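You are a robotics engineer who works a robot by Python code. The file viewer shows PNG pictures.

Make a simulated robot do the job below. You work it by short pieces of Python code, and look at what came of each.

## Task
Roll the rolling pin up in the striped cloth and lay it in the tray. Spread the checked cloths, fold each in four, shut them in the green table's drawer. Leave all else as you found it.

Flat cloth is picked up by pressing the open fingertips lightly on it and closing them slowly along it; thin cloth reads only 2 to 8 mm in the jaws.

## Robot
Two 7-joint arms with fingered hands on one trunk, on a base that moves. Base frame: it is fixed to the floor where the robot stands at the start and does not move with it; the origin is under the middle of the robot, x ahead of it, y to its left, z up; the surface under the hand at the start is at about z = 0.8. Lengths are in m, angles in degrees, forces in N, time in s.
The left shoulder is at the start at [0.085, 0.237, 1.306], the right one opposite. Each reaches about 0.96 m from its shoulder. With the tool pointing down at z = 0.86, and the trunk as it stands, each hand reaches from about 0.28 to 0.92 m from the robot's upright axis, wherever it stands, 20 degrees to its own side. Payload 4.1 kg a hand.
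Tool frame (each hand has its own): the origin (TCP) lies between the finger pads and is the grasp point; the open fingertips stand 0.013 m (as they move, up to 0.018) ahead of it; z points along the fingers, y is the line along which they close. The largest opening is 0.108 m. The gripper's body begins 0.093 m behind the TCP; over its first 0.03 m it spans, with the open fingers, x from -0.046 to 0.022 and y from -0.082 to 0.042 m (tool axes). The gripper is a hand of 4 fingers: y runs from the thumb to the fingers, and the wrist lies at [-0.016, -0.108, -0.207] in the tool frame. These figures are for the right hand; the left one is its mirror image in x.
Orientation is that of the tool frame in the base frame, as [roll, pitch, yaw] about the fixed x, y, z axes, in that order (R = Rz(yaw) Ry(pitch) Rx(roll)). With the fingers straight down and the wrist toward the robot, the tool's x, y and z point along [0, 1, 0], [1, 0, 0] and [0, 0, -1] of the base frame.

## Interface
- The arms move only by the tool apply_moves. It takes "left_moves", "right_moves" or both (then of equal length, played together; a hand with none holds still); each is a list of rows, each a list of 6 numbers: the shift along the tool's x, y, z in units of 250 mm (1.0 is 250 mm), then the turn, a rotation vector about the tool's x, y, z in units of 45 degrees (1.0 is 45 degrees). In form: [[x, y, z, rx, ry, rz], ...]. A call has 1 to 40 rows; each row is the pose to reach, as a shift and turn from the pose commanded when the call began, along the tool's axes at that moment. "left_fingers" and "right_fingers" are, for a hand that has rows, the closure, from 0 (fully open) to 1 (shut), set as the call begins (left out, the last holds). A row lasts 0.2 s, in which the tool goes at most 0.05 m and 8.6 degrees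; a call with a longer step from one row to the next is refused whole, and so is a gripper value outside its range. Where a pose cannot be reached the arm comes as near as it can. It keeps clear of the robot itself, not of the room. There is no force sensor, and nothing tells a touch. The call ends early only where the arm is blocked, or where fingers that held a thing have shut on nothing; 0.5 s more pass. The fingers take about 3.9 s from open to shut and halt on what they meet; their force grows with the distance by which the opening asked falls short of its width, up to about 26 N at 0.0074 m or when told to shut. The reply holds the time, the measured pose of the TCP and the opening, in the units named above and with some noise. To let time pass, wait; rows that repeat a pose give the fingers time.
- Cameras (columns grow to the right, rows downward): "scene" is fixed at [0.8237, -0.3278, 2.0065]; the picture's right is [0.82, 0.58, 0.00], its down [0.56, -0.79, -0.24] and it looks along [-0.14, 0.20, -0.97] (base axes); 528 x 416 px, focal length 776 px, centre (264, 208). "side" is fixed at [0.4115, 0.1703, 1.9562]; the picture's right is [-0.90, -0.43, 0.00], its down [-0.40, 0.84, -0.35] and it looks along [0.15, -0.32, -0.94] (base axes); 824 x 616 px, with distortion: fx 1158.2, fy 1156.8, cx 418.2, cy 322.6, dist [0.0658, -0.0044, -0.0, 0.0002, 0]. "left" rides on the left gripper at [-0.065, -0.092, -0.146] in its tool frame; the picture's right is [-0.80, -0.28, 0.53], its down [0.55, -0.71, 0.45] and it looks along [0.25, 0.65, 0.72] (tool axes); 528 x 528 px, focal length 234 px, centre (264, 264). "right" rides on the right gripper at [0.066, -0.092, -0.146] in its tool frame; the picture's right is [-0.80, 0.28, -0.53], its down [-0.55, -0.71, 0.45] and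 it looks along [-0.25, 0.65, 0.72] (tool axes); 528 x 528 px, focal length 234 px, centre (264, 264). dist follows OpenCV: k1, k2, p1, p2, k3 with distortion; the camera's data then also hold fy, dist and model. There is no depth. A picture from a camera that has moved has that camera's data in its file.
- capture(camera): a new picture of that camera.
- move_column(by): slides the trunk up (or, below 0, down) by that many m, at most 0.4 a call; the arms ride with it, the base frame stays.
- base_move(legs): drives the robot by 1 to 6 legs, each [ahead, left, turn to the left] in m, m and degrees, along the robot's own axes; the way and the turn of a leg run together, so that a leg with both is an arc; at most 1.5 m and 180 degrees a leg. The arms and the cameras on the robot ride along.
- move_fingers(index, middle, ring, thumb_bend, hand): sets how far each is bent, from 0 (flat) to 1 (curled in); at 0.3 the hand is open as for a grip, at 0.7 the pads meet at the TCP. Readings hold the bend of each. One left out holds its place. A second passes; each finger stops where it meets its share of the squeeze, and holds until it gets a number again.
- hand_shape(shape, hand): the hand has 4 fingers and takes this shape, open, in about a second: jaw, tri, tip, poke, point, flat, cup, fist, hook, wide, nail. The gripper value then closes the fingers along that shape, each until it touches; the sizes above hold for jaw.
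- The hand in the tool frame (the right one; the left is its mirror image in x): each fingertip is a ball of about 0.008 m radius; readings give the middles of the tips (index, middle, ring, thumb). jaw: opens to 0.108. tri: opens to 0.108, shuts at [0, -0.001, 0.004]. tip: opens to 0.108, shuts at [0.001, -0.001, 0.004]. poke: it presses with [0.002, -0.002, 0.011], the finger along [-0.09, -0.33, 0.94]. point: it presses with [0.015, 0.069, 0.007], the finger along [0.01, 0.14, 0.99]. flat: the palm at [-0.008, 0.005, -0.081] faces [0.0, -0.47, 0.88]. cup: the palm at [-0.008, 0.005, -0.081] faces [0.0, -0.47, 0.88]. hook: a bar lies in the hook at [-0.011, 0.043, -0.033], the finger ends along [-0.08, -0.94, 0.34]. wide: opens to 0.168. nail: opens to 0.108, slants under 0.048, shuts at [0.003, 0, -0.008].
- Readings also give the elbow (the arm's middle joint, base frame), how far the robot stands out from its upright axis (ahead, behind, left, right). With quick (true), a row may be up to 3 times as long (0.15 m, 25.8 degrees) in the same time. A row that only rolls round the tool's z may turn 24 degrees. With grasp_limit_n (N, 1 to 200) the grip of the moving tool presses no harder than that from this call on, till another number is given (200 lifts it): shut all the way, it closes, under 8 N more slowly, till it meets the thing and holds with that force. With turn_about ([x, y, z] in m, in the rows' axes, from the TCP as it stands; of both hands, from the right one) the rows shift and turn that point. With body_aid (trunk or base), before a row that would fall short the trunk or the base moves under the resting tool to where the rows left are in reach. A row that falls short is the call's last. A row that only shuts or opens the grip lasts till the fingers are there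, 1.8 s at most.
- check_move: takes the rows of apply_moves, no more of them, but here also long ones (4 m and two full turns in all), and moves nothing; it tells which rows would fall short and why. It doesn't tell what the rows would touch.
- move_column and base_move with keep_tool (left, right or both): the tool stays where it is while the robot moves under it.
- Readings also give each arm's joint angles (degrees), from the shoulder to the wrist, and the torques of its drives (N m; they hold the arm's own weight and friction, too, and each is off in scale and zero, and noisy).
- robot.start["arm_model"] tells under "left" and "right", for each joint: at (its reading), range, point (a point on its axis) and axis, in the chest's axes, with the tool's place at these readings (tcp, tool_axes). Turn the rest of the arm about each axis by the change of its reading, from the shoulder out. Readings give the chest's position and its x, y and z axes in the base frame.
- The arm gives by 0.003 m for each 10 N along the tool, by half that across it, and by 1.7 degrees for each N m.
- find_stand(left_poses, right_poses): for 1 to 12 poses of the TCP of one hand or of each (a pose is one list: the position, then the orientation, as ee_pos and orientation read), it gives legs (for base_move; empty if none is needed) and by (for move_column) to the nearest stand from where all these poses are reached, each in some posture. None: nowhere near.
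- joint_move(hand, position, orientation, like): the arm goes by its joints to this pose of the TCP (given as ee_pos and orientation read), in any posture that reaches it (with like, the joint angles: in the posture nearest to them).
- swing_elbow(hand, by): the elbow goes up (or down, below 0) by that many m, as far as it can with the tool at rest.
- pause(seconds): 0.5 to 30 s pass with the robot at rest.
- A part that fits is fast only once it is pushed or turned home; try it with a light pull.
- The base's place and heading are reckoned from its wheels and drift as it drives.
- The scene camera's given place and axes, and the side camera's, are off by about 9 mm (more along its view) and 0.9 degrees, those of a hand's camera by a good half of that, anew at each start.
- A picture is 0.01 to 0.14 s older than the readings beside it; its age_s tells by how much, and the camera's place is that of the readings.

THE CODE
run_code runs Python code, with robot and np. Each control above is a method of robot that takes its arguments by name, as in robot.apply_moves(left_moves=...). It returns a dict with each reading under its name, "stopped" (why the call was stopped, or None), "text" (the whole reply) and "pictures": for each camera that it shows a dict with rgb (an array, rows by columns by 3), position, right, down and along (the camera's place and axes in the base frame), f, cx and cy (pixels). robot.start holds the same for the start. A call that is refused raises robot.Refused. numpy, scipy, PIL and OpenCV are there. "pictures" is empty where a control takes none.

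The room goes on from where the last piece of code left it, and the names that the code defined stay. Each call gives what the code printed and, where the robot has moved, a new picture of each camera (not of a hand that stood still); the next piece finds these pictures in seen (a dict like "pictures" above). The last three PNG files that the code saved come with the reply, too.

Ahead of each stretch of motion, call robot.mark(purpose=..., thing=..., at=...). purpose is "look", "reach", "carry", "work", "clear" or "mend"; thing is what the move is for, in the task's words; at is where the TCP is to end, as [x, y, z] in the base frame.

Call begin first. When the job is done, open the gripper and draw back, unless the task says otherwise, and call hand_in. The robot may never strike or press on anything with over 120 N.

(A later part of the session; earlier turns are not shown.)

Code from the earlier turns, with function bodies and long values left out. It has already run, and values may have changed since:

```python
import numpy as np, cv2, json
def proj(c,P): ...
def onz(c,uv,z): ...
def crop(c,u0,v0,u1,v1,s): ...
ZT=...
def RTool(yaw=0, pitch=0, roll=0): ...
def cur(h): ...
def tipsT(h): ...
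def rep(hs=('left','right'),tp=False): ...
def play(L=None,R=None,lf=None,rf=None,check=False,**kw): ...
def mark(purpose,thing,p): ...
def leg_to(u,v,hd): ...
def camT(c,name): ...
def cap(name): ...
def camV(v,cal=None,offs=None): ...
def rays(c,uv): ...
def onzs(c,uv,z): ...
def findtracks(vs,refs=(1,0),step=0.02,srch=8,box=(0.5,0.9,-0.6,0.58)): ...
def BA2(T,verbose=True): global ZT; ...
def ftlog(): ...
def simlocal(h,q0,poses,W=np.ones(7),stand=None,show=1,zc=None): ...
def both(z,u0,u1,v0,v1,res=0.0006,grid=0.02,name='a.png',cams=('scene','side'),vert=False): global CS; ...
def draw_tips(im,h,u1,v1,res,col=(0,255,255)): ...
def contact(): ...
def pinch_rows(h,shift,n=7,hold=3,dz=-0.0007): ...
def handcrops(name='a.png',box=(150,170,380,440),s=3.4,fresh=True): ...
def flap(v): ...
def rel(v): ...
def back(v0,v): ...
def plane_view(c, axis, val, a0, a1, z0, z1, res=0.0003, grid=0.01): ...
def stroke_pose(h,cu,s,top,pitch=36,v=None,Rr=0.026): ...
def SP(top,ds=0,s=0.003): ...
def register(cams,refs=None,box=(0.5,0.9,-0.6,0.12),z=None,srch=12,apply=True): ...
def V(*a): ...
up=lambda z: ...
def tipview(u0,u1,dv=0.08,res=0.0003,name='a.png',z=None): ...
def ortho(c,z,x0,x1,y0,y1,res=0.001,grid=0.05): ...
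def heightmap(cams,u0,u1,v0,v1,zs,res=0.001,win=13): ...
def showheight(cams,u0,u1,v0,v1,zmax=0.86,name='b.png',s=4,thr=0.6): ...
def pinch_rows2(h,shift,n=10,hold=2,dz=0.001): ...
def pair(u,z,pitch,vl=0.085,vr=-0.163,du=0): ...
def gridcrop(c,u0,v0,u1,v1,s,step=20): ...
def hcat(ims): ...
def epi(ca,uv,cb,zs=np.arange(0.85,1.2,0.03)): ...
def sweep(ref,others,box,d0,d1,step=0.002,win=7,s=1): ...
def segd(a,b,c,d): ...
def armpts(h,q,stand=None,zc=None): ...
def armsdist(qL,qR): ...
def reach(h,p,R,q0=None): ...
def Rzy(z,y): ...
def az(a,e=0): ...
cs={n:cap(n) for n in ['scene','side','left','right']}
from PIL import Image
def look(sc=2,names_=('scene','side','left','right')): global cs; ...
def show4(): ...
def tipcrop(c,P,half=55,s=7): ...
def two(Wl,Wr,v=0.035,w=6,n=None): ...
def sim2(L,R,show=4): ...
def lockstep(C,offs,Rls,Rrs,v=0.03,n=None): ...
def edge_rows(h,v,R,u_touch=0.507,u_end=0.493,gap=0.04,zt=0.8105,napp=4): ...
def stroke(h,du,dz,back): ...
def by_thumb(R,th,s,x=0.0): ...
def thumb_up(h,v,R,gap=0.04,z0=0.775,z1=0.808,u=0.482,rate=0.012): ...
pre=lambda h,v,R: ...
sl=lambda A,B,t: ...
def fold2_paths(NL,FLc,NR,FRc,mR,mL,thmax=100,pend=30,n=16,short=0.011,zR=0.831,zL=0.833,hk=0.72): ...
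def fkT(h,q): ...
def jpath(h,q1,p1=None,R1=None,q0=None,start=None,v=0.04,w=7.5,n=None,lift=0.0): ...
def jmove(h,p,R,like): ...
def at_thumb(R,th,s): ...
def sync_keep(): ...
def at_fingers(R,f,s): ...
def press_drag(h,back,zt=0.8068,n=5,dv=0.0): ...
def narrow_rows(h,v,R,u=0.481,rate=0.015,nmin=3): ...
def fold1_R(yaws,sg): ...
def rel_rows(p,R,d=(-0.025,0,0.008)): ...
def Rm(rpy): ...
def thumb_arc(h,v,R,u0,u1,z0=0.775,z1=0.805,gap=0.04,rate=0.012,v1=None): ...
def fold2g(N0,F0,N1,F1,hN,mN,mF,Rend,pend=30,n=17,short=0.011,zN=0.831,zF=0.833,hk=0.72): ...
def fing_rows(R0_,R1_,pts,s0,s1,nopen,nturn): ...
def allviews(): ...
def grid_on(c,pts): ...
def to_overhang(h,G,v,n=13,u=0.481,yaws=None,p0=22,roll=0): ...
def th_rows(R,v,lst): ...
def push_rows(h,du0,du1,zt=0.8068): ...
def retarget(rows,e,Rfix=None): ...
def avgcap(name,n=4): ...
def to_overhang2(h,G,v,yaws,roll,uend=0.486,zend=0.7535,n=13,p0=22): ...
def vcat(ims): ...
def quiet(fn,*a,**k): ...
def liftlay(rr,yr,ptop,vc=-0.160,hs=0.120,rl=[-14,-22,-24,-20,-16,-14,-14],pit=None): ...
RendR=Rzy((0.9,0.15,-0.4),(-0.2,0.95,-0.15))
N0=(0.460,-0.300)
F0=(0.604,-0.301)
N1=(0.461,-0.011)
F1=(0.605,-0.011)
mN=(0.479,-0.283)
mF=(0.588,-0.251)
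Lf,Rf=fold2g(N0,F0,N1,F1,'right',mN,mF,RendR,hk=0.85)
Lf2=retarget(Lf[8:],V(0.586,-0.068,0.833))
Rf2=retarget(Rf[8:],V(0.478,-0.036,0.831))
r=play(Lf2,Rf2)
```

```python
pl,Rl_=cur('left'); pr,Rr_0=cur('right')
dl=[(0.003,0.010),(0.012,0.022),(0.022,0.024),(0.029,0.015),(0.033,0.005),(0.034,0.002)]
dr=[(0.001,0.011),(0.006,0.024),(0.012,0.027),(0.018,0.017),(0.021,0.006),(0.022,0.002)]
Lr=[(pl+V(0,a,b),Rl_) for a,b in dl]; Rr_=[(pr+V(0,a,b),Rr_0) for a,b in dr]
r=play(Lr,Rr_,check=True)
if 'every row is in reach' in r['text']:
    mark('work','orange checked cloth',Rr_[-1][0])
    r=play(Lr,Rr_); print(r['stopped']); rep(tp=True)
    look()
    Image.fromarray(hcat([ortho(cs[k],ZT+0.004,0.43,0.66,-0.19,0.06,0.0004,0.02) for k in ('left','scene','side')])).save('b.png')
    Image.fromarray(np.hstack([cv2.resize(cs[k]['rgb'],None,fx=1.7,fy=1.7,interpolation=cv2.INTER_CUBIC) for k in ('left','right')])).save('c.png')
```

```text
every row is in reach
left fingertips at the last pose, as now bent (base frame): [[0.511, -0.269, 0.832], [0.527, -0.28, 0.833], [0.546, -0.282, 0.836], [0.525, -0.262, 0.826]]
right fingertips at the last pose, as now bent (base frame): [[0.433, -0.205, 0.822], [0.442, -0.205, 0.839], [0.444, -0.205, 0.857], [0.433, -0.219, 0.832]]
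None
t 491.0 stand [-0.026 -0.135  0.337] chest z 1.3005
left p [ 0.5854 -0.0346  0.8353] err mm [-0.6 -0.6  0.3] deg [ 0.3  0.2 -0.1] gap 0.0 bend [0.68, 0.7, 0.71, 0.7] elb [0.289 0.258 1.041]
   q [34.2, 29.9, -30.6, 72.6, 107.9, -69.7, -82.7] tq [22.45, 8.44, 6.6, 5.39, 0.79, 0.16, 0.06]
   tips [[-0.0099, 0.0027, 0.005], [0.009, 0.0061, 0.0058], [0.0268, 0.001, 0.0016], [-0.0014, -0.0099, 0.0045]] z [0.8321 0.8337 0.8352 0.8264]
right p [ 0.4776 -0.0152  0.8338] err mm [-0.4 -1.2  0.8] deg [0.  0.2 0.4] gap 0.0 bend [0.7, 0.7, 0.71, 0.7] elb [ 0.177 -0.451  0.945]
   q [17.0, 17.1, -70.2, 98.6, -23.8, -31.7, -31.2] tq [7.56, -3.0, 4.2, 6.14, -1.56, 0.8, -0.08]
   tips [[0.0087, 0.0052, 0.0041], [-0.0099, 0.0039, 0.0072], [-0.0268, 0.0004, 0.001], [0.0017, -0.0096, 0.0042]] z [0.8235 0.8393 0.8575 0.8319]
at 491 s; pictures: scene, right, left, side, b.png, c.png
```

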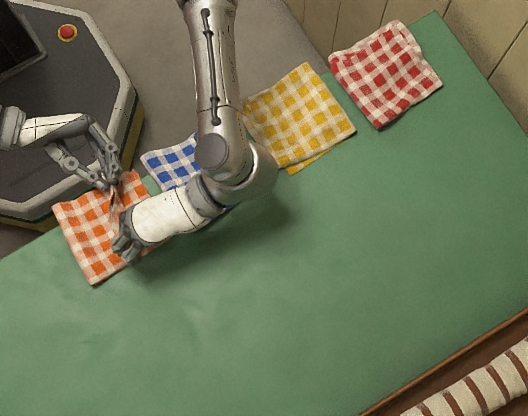

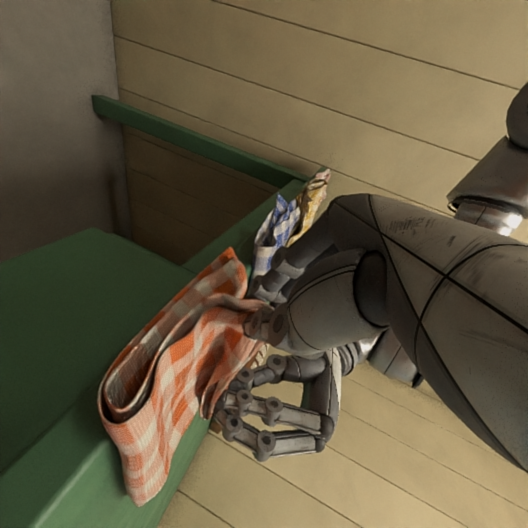

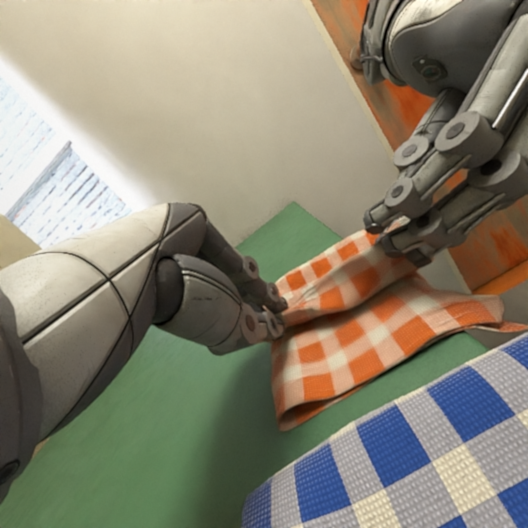

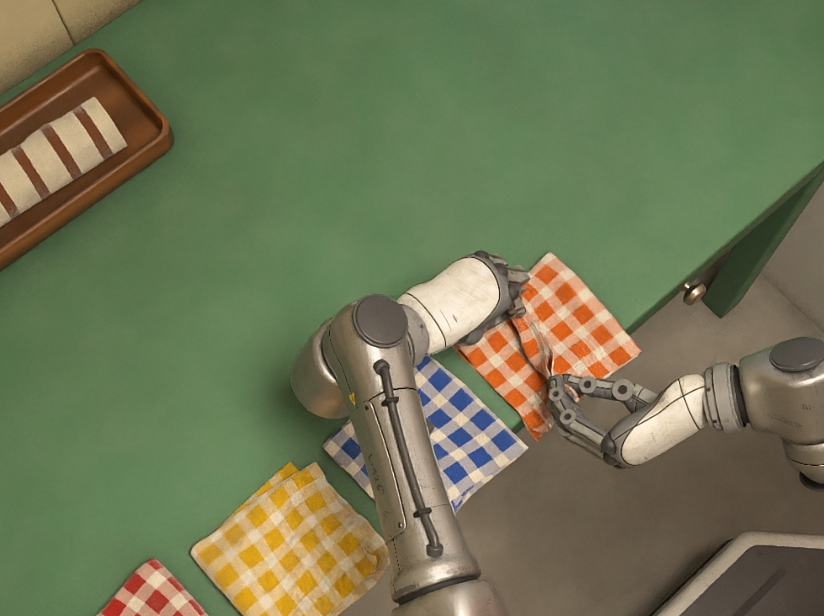

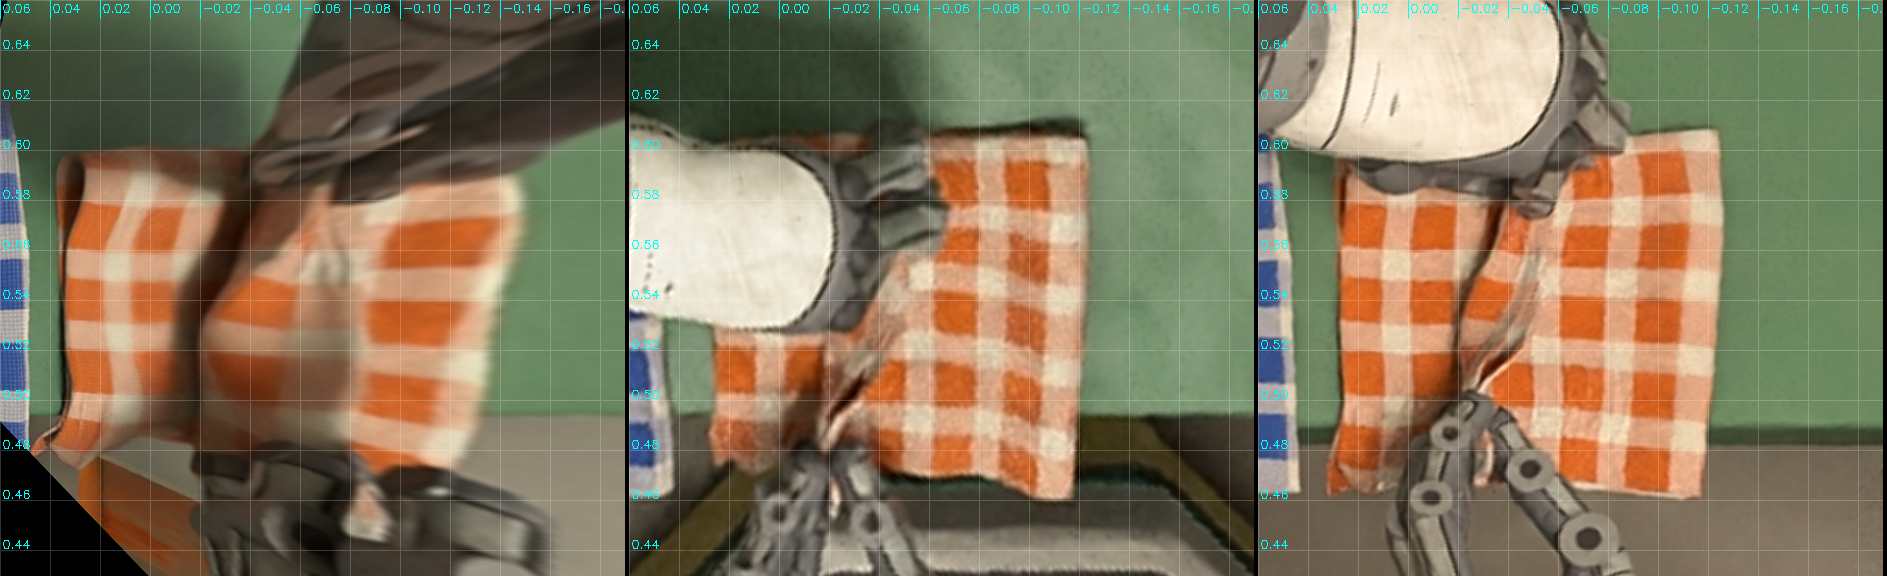

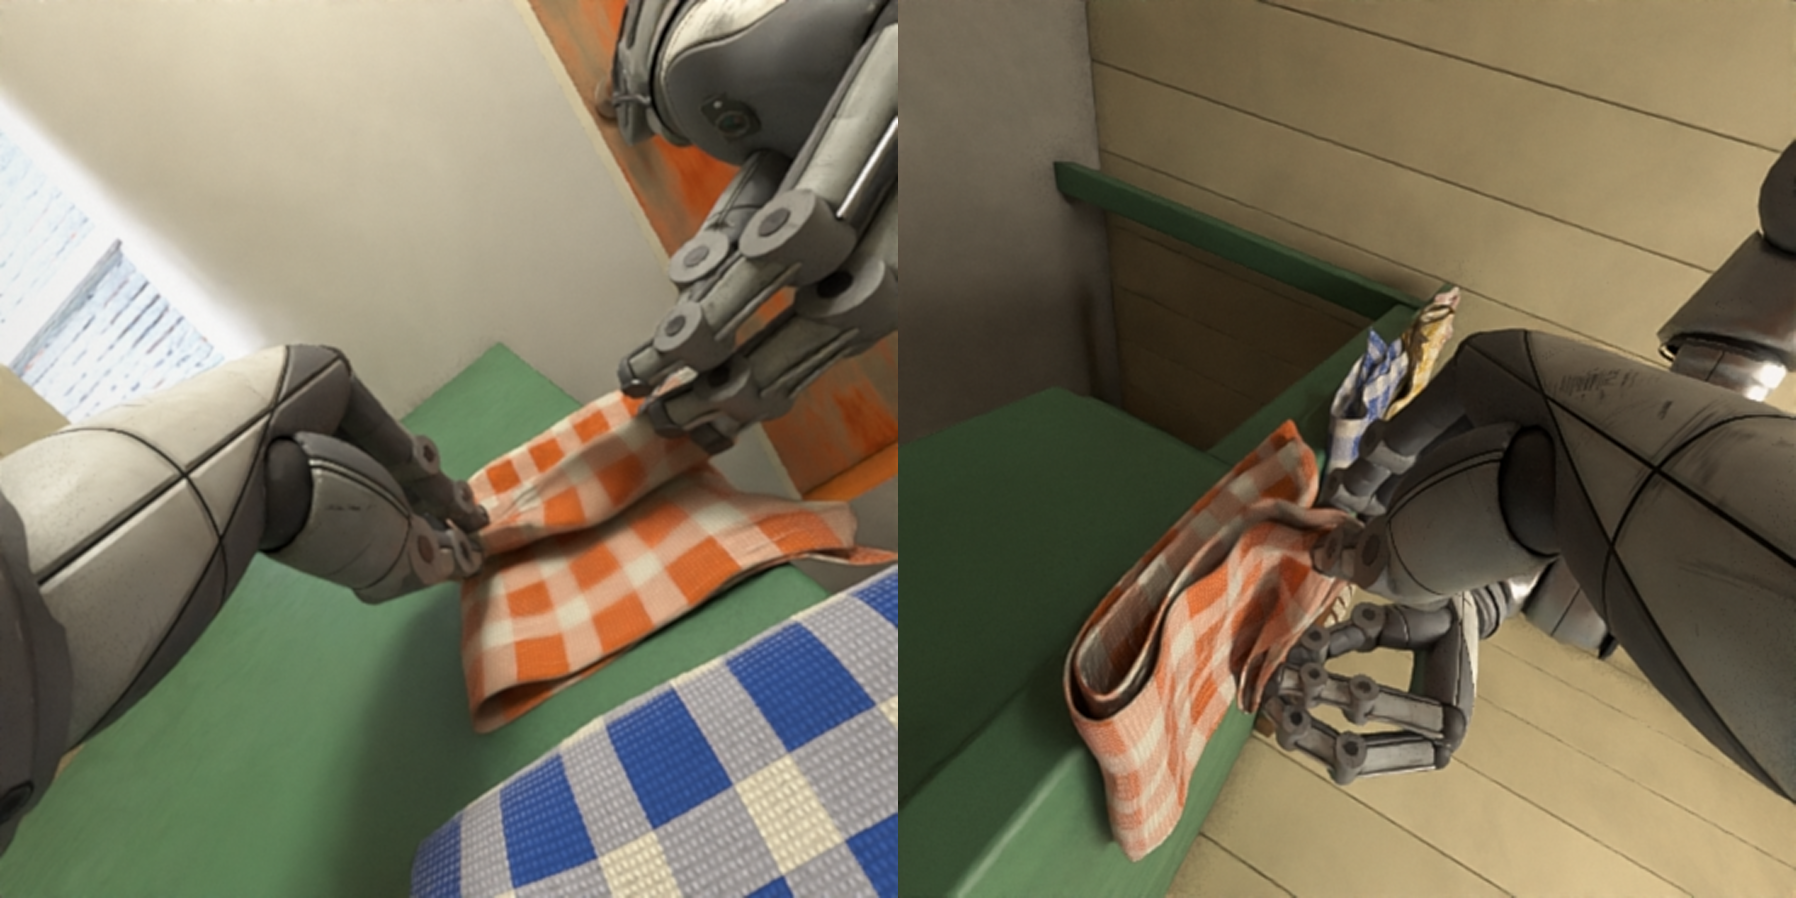

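```python
pl,Rl_=cur('left'); tl=tipsT('left'); f0=tl[:2].mean(0); print(f0,tl[3])
R1=RTool(-94,-6)
pts_=[(f0[0],f0[1]-0.001*k/6,f0[2]+0.002*np.sin(np.pi*k/6)-0.006*(k/6)**2) for k in range(1,7)]
Lr=fing_rows(Rl_,R1,pts_,0.008,0.026,6,6)
for k,(p,R_) in enumerate(Lr):
    s=min(0.026,0.008+0.014*0.2*(k+1)); print(k,'thumb',np.round(p-R_[:,1]*s+R_[:,2]*0.003,3),'fing',np.round(p+R_[:,1]*s+R_[:,2]*0.004,3))
sim2(Lr,None,show=2)
r=play(Lr,None,check=True)
if 'every row is in reach' in r['text']:
    mark('work','orange checked cloth',Lr[-1][0])
    r=play(Lr,None,lf=0.667); print(r['stopped']); rep(('left',),tp=True)
    look()
    Image.fromarray(hcat([ortho(cs[k],ZT+0.006,0.43,0.66,-0.16,0.09,0.0004,0.02) for k in ('left','scene','side')])).save('b.png')
    Image.fromarray(np.hstack([crop(cs['left'],180,180,480,460,3),crop(cs['right'],90,220,390,500,3)])).save('c.png')
```

```text
[ 0.5846 -0.0411  0.8329] [ 0.5846 -0.0282  0.8264]
0 thumb [ 0.586 -0.021  0.826] fing [ 0.585 -0.041  0.834]
1 thumb [ 0.587 -0.015  0.826] fing [ 0.585 -0.041  0.834]
2 thumb [ 0.587 -0.009  0.827] fing [ 0.585 -0.041  0.833]
3 thumb [ 0.587 -0.003  0.829] fing [ 0.585 -0.041  0.832]
4 thumb [0.588 0.003 0.831] fing [ 0.585 -0.041  0.83 ]
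5 thumb [0.588 0.008 0.833] fing [ 0.585 -0.041  0.827]
0 [ 0.585 -0.03   0.833] err 0.000 [ 35  31 -34  75 103 -68 -78] elb [0.292 0.264 1.049]
2 [ 0.586 -0.024  0.834] err 0.000 [ 38  34 -41  82  93 -66 -65] elb [0.303 0.273 1.067]
4 [ 0.586 -0.019  0.834] err 0.000 [ 42  35 -48  86  83 -67 -54] elb [0.32  0.27  1.083]
5 [ 0.586 -0.017  0.834] err 0.000 [ 44  34 -51  87  78 -69 -48] elb [0.329 0.265 1.09 ]
min arm dist 0.159
every row is in reach
left fingertips at the last pose, as now bent (base frame): [[0.52, -0.25, 0.828], [0.535, -0.262, 0.827], [0.553, -0.266, 0.833], [0.534, -0.243, 0.831]]
None
t 492.7 stand [-0.026 -0.135  0.337] chest z 1.3007
left p [ 0.5858 -0.0169  0.8344] err mm [-0.5 -0.2  0.8] deg [0.  0.1 0.3] gap 0.035 bend [0.57, 0.57, 0.57, 0.57] elb [0.329 0.267 1.089]
   q [43.8, 34.7, -51.4, 88.5, 77.5, -68.8, -47.2] tq [23.34, 7.19, 8.14, 5.41, -0.4, 0.64, 0.02]
   tips [[-0.0076, 0.0245, 0.0042], [0.0103, 0.0253, 0.0037], [0.0282, 0.026, 0.0003], [0.0029, -0.0271, 0.0022]] z [0.8277 0.8281 0.8313 0.835 ]
at 493 s; pictures: scene, left, side, b.png, c.png
```

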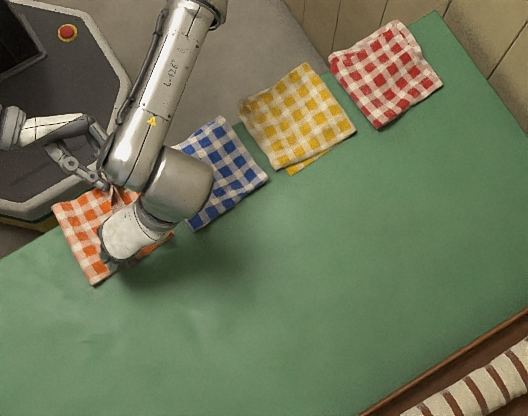

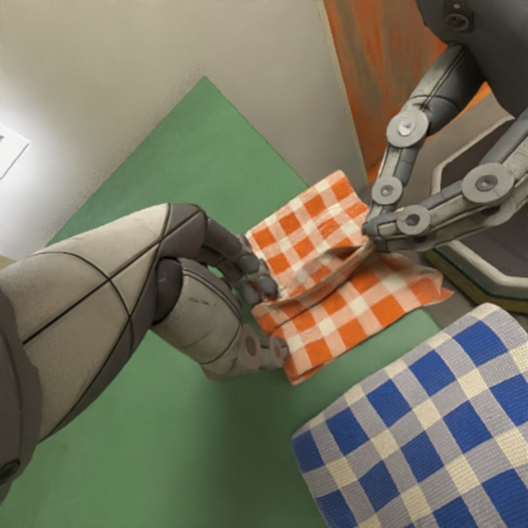

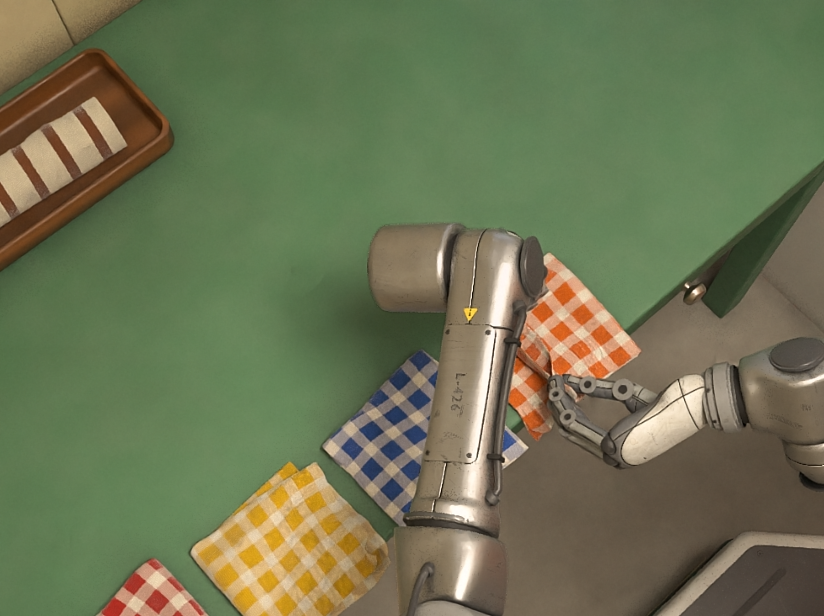

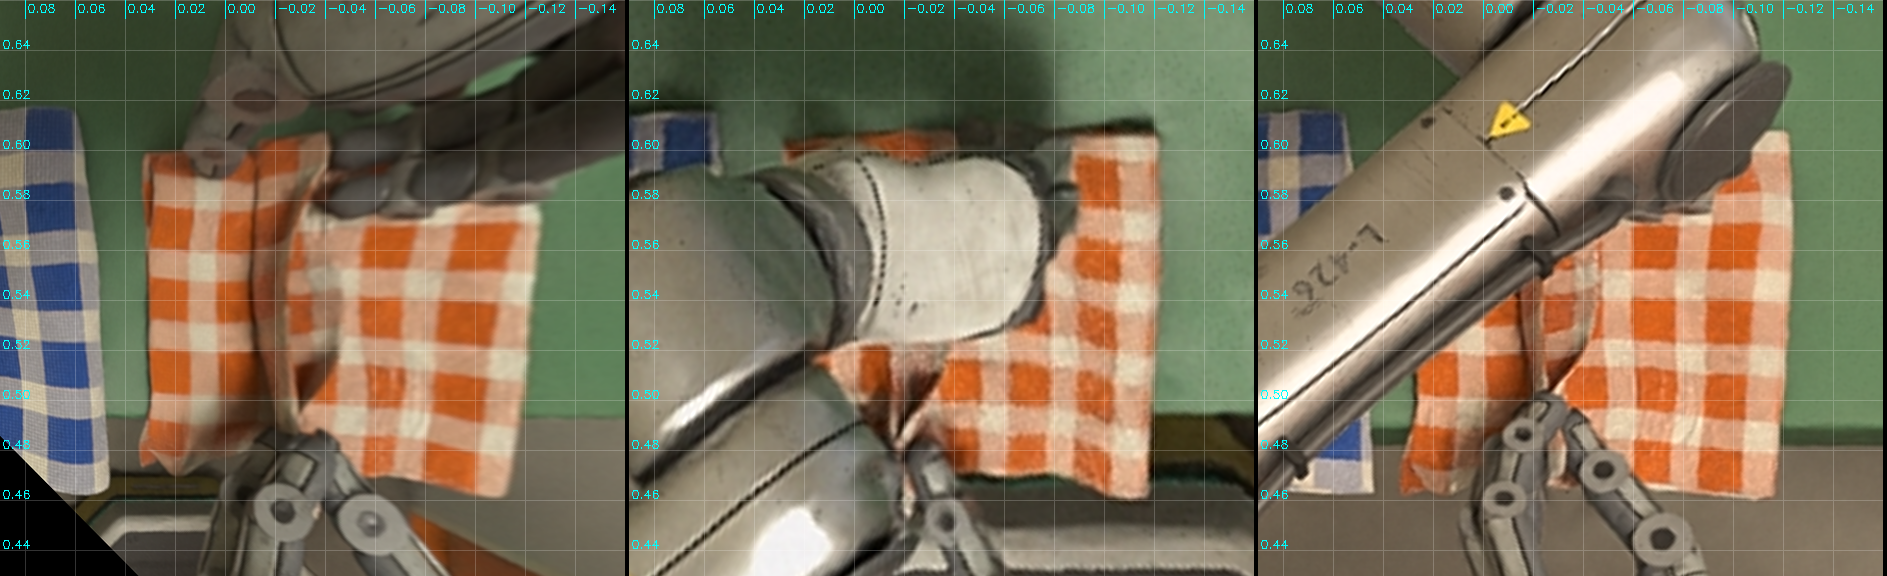

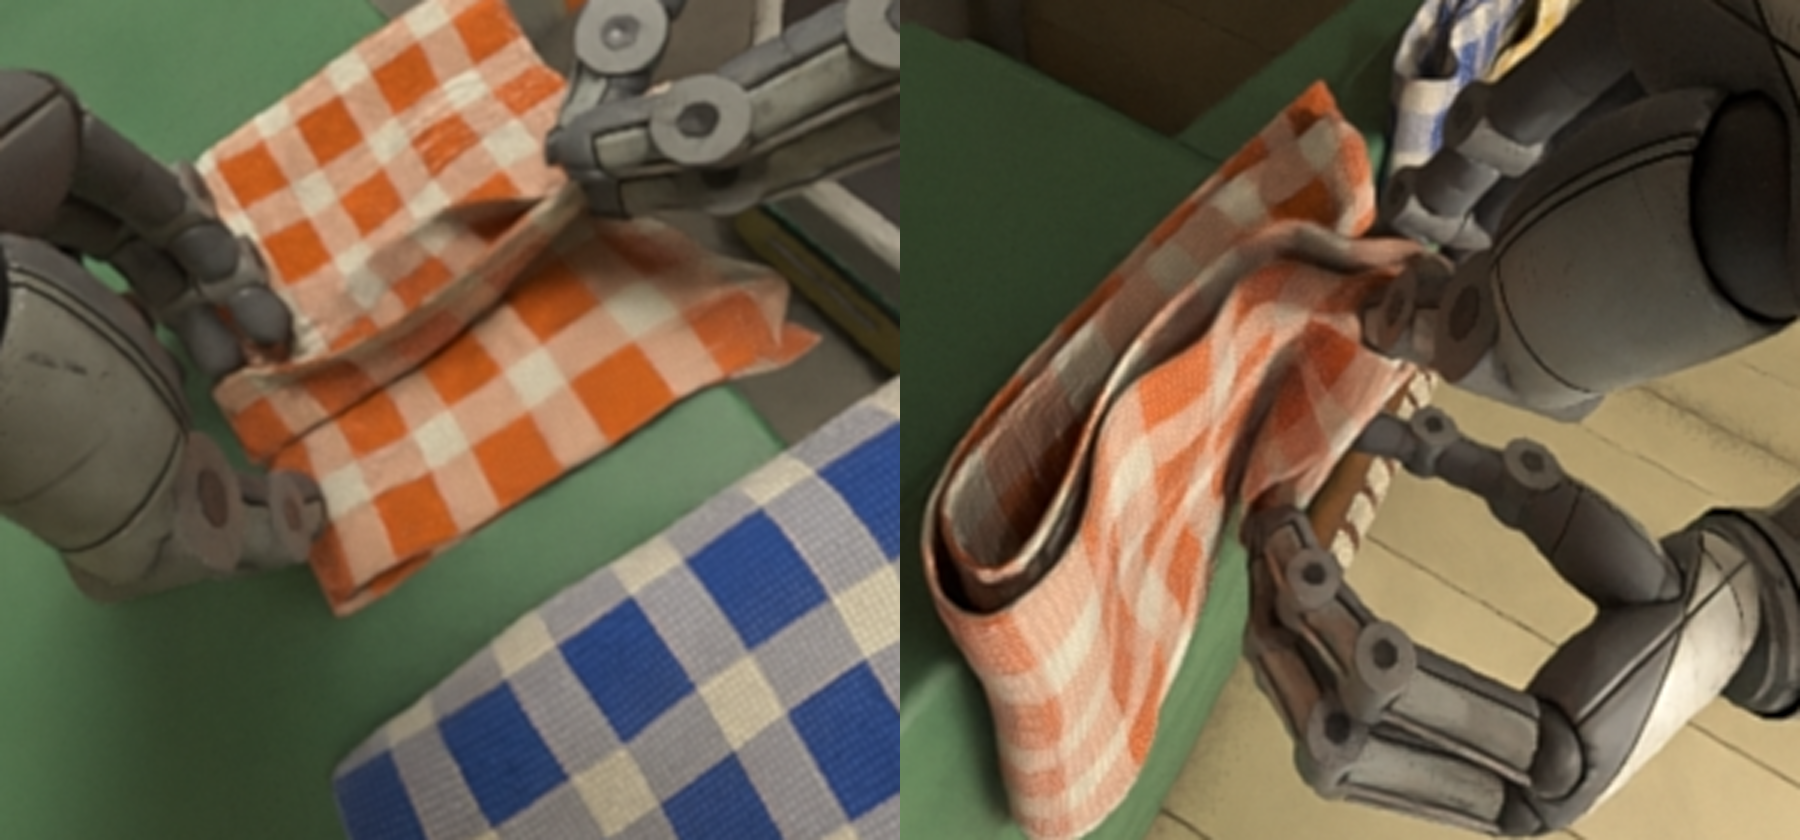

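```python
pl,Rl_=cur('left'); pr,Rr_0=cur('right')
R2=RTool(-94,-15)
pts_=[(0.583,-0.038,0.8225),(0.581,-0.029,0.8205),(0.580,-0.018,0.820),(0.579,-0.006,0.820),(0.579,0.005,0.8205),(0.579,0.014,0.824),(0.579,0.019,0.834),(0.579,0.020,0.846)]
Lr=fing_rows(Rl_,R2,pts_,0.026,0.026,1,3)
dr=[(0.002,0),(0.006,-0.001),(0.011,-0.002),(0.016,-0.003),(0.019,-0.004),(0.020,-0.004),(0.020,-0.004),(0.020,-0.004)]
Rr_=[(pr+V(0,a,b),Rr_0) for a,b in dr]
sim2(Lr,Rr_,show=3)
r=play(Lr,Rr_,check=True)
if 'every row is in reach' in r['text']:
    mark('work','orange checked cloth',Lr[-1][0])
    r=play(Lr,Rr_); print(r['stopped']); rep(tp=True)
    look()
    Image.fromarray(hcat([ortho(cs[k],ZT+0.006,0.43,0.66,-0.16,0.09,0.0004,0.02) for k in ('left','scene','side')])).save('b.png')
    Image.fromarray(np.hstack([crop(cs['left'],180,120,480,400,3),crop(cs['right'],90,220,390,500,3)])).save('c.png')
```

```text
0 [ 0.585 -0.013  0.831] err 0.000 [ 45  34 -53  88  76 -70 -46] elb [0.332 0.263 1.092]
3 [0.581 0.018 0.831] err 0.000 [ 45  37 -55  90  73 -72 -44] elb [0.33  0.276 1.1  ]
6 [0.581 0.043 0.845] err 0.000 [ 45  40 -54  92  75 -73 -45] elb [0.325 0.295 1.11 ]
7 [0.581 0.044 0.857] err 0.000 [ 45  41 -53  93  75 -74 -44] elb [0.326 0.298 1.115]
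0 [ 0.478 -0.012  0.833] err 0.000 [ 17  16 -70  97 -24 -31 -31] elb [ 0.175 -0.446  0.945]
3 [0.478 0.002 0.83 ] err 0.000 [ 17  14 -70  95 -25 -31 -31] elb [ 0.175 -0.432  0.942]
6 [0.478 0.006 0.829] err 0.000 [ 17  13 -70  95 -25 -31 -31] elb [ 0.175 -0.428  0.942]
7 [0.478 0.006 0.829] err 0.000 [ 17  13 -70  95 -25 -31 -31] elb [ 0.175 -0.428  0.942]
min arm dist 0.15
every row is in reach
left fingertips at the last pose, as now bent (base frame): [[0.531, -0.212, 0.846], [0.547, -0.22, 0.846], [0.562, -0.23, 0.85], [0.562, -0.172, 0.861]]
right fingertips at the last pose, as now bent (base frame): [[0.441, -0.186, 0.818], [0.449, -0.186, 0.835], [0.452, -0.187, 0.853], [0.441, -0.2, 0.828]]
None
t 494.9 stand [-0.026 -0.135  0.337] chest z 1.3007
left p [0.5797 0.0435 0.8567] err mm [-0.9 -0.5  0.1] deg [ 0.2 -0.   0. ] gap 0.035 bend [0.57, 0.57, 0.57, 0.57] elb [0.326 0.3   1.113]
   q [45.0, 40.7, -53.0, 94.4, 74.6, -74.5, -43.2] tq [24.54, 8.6, 8.61, 4.37, -0.4, 0.38, -0.02]
   tips [[-0.0076, 0.0245, 0.0042], [0.0103, 0.0253, 0.0037], [0.0282, 0.026, 0.0003], [0.0029, -0.0271, 0.0022]] z [0.8462 0.8465 0.8496 0.8617]
right p [0.4777 0.0051 0.829 ] err mm [-0.3 -0.9  0. ] deg [0.  0.2 0.4] gap 0.0 bend [0.7, 0.7, 0.71, 0.7] elb [ 0.176 -0.431  0.941]
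   q [17.1, 14.0, -70.3, 95.4, -24.7, -31.6, -31.1] tq [7.6, -3.13, 3.77, 6.61, -1.5, 0.76, -0.11]
   tips [[0.0087, 0.0052, 0.0041], [-0.0104, 0.0043, 0.0069], [-0.0268, 0.0004, 0.001], [0.0017, -0.0096, 0.0042]] z [0.8187 0.835  0.8527 0.8271]
at 495 s; pictures: scene, right, left, side, b.png, c.png
```

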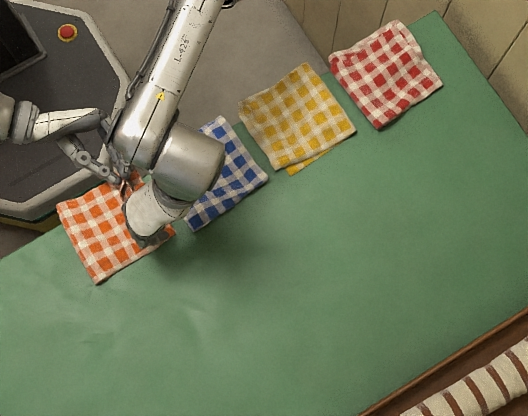

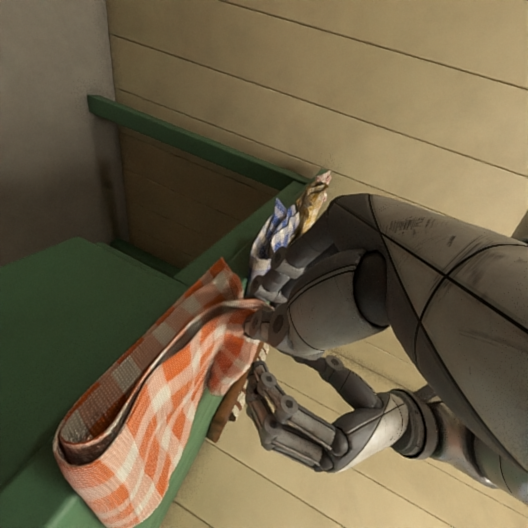

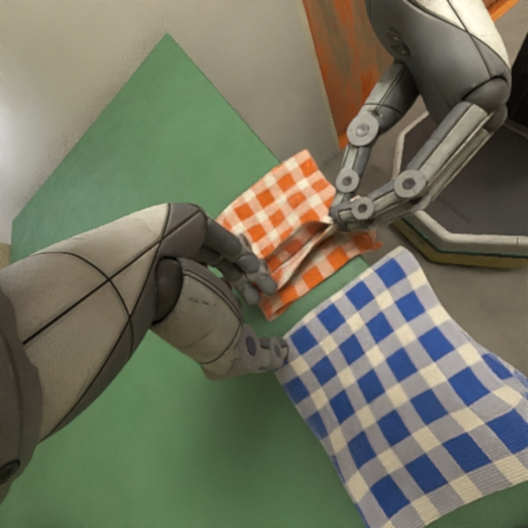

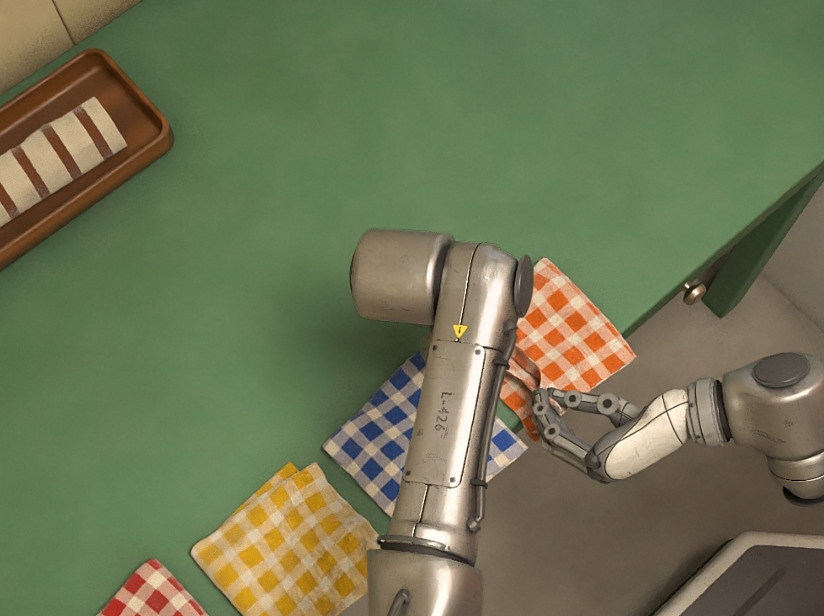

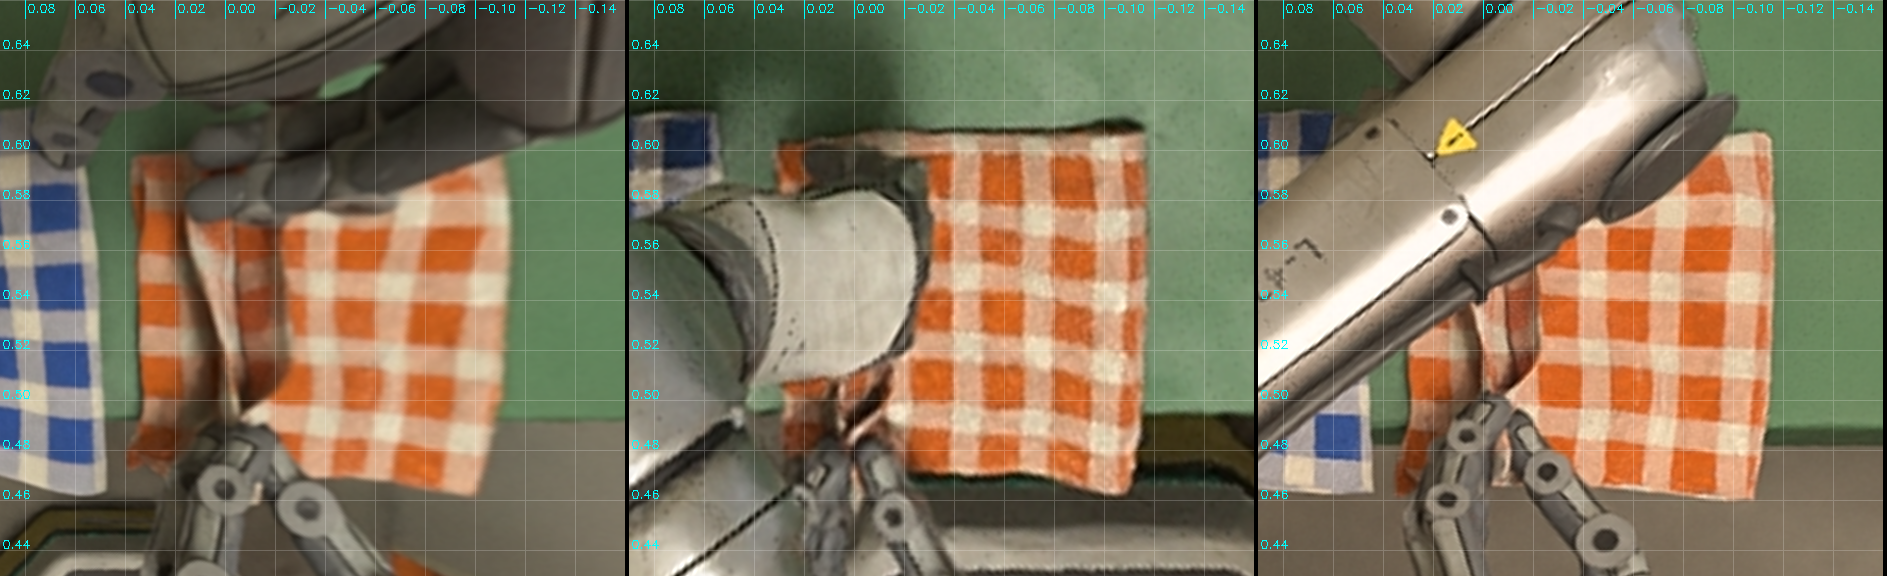

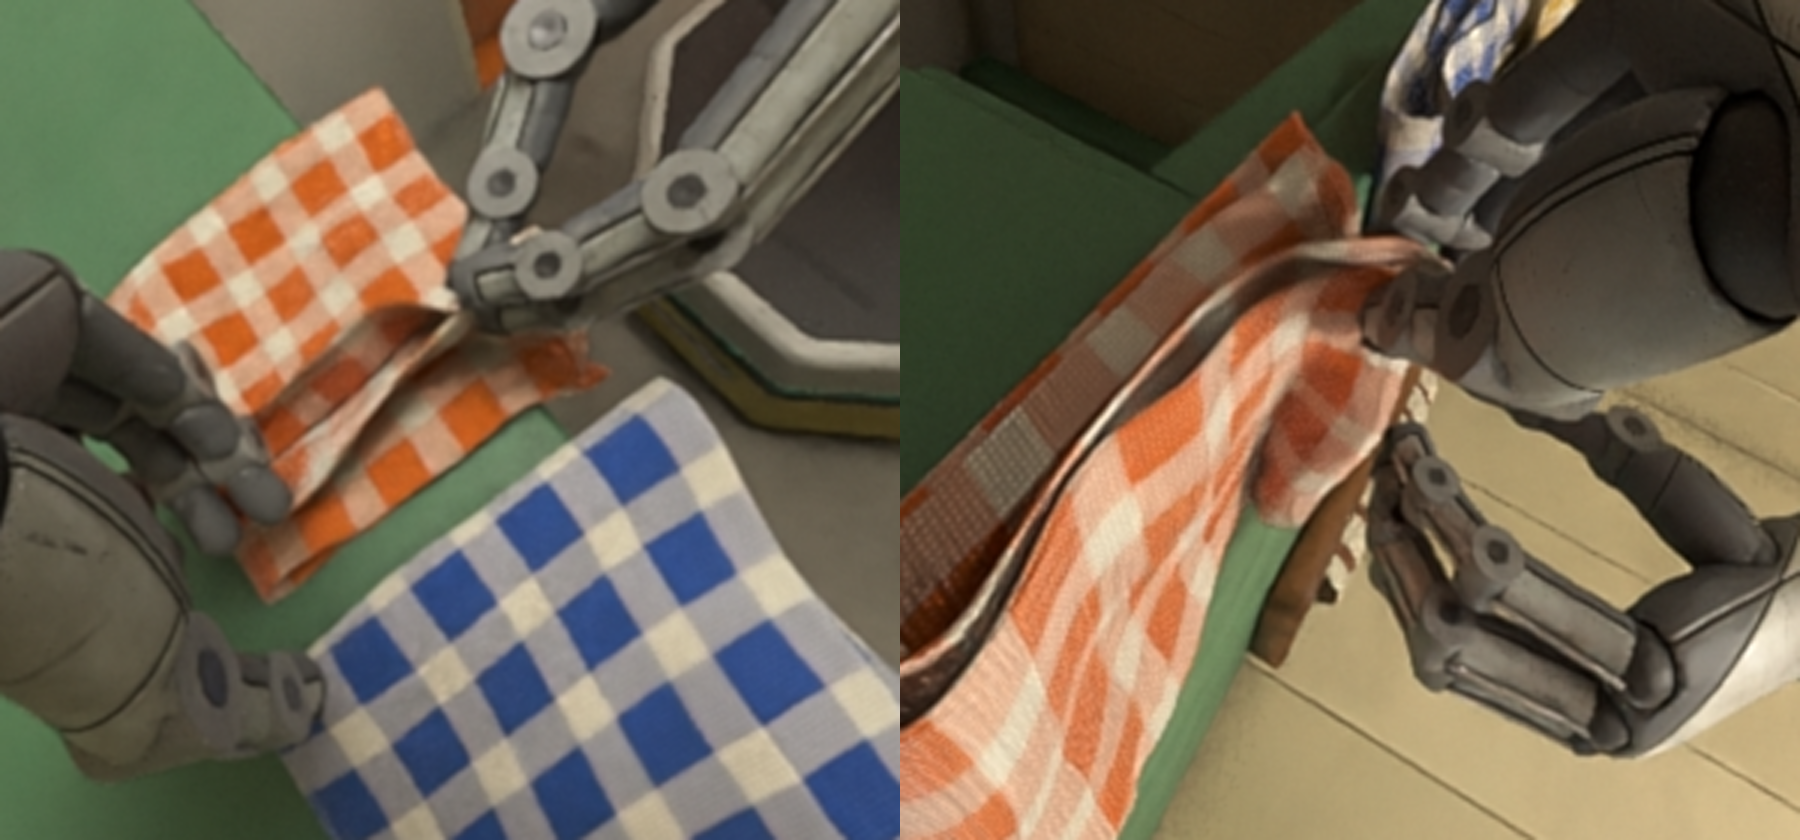

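```python
cl=avgcap('left'); cr=avgcap('right'); csd=avgcap('side'); csc=avgcap('scene')
Image.fromarray(hcat([crop(cl,235,200,365,330,7),crop(cr,180,270,310,400,7)])).save('a.png')
Image.fromarray(hcat([crop(csd,480,320,580,440,7),crop(csc,95,160,195,280,7)])).save('b.png')
print(cl['position'],cr['position'])
```

```text
[0.5152 0.0982 1.0223] [ 0.3475 -0.1141  0.8411]
at 495 s; pictures: a.png, b.png
```

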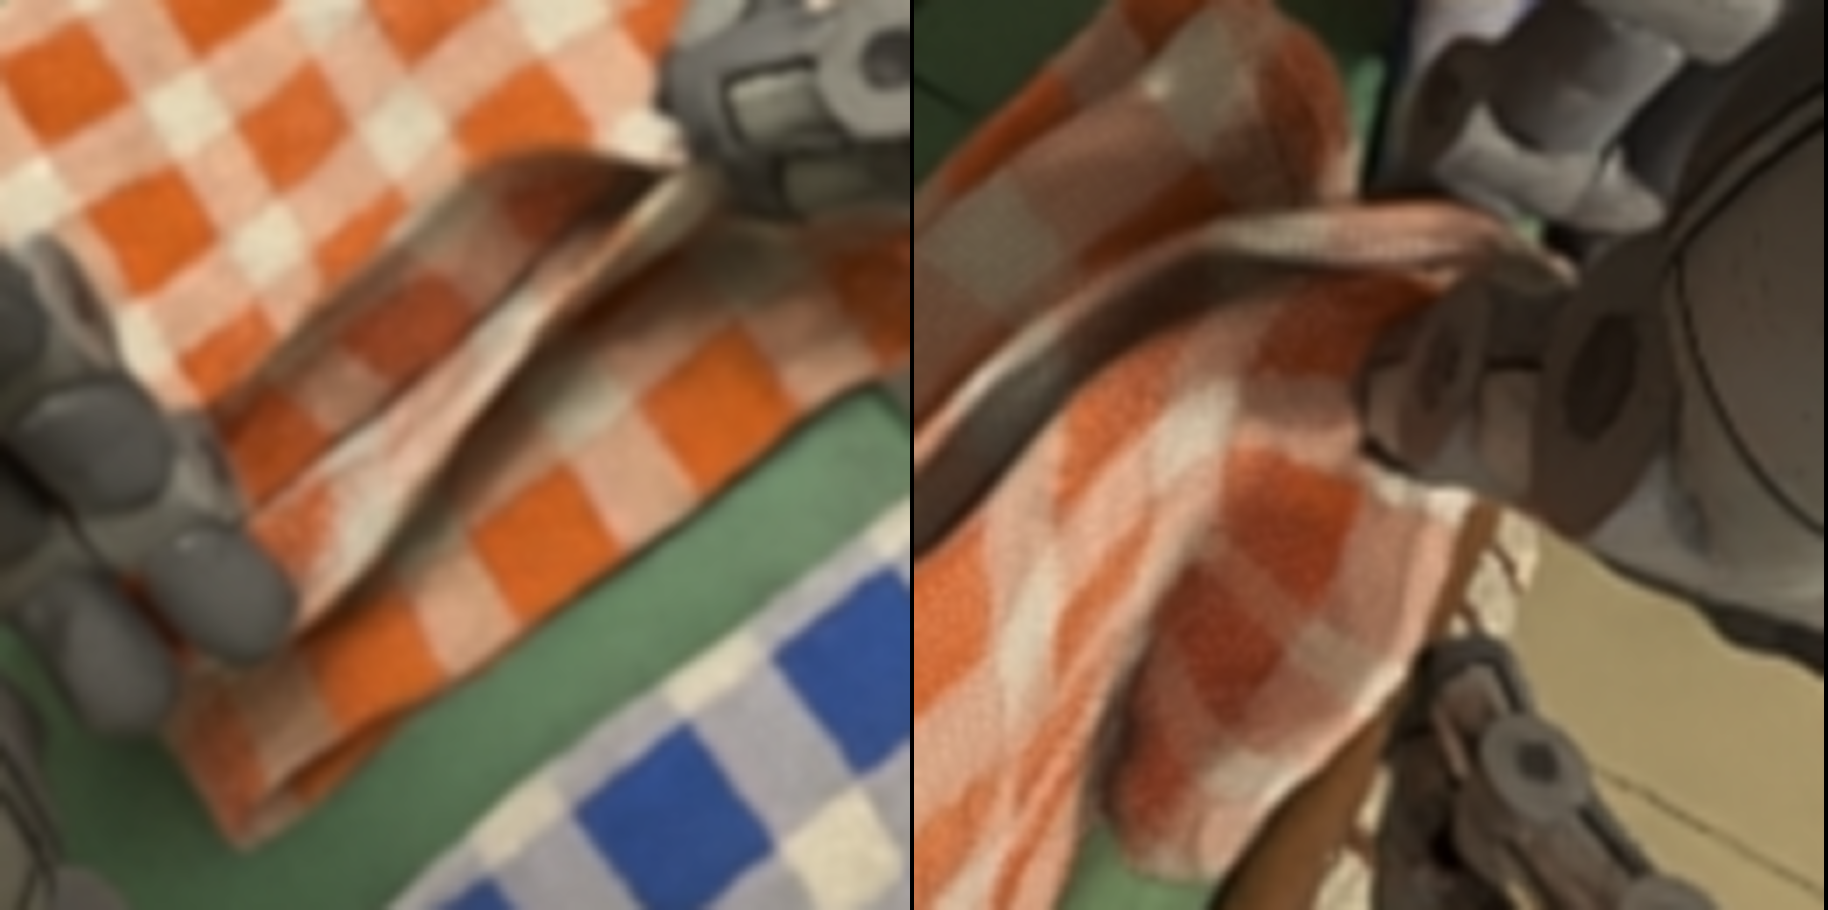

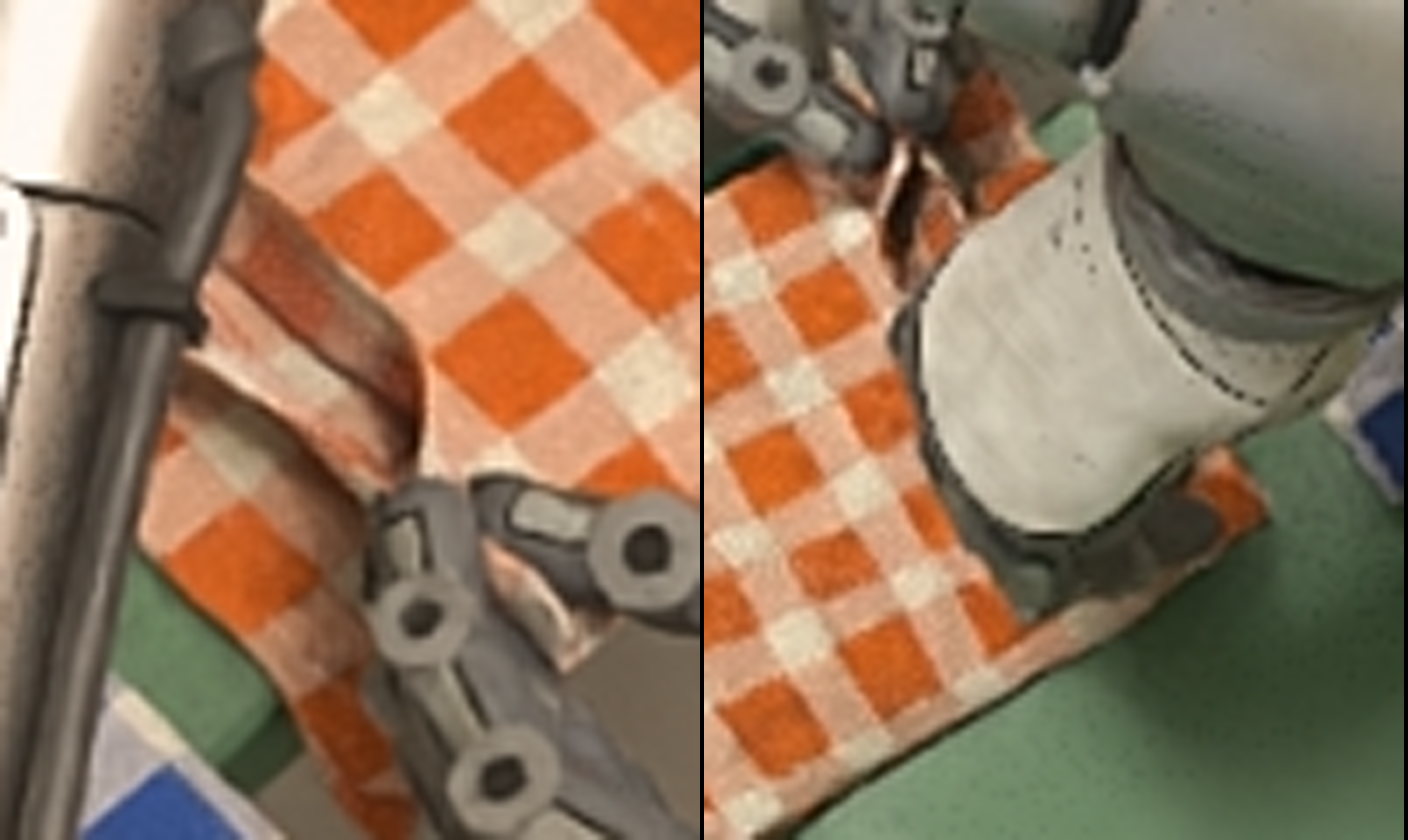

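```python
def onplane(c,pxy,ax,val):
    o=np.array(c['position']); a=onz(c,pxy,o[2]-1.0) ; d=np.array(a)-o
    b=proj(c,o+d*0.1)
    return o+d*(val-o[ax])/d[ax]
Image.fromarray(vcat([hcat([plane_view(cr,'v',v_,0.44,0.64,0.79,0.87,0.00025,0.01) for v_ in (-0.015,-0.005)]),hcat([plane_view(cr,'u',u_,-0.09,0.06,0.79,0.87,0.00025,0.01) for u_ in (0.52,0.56,0.60)])])).save('a.png')
Image.fromarray(vcat([hcat([ortho(c_,z_,0.47,0.62,-0.06,0.05,0.0003,0.01) for c_ in (cl,csd,csc)]) for z_ in (0.815,0.832)])).save('b.png')
```

```text
at 495 s; pictures: a.png, b.png
```

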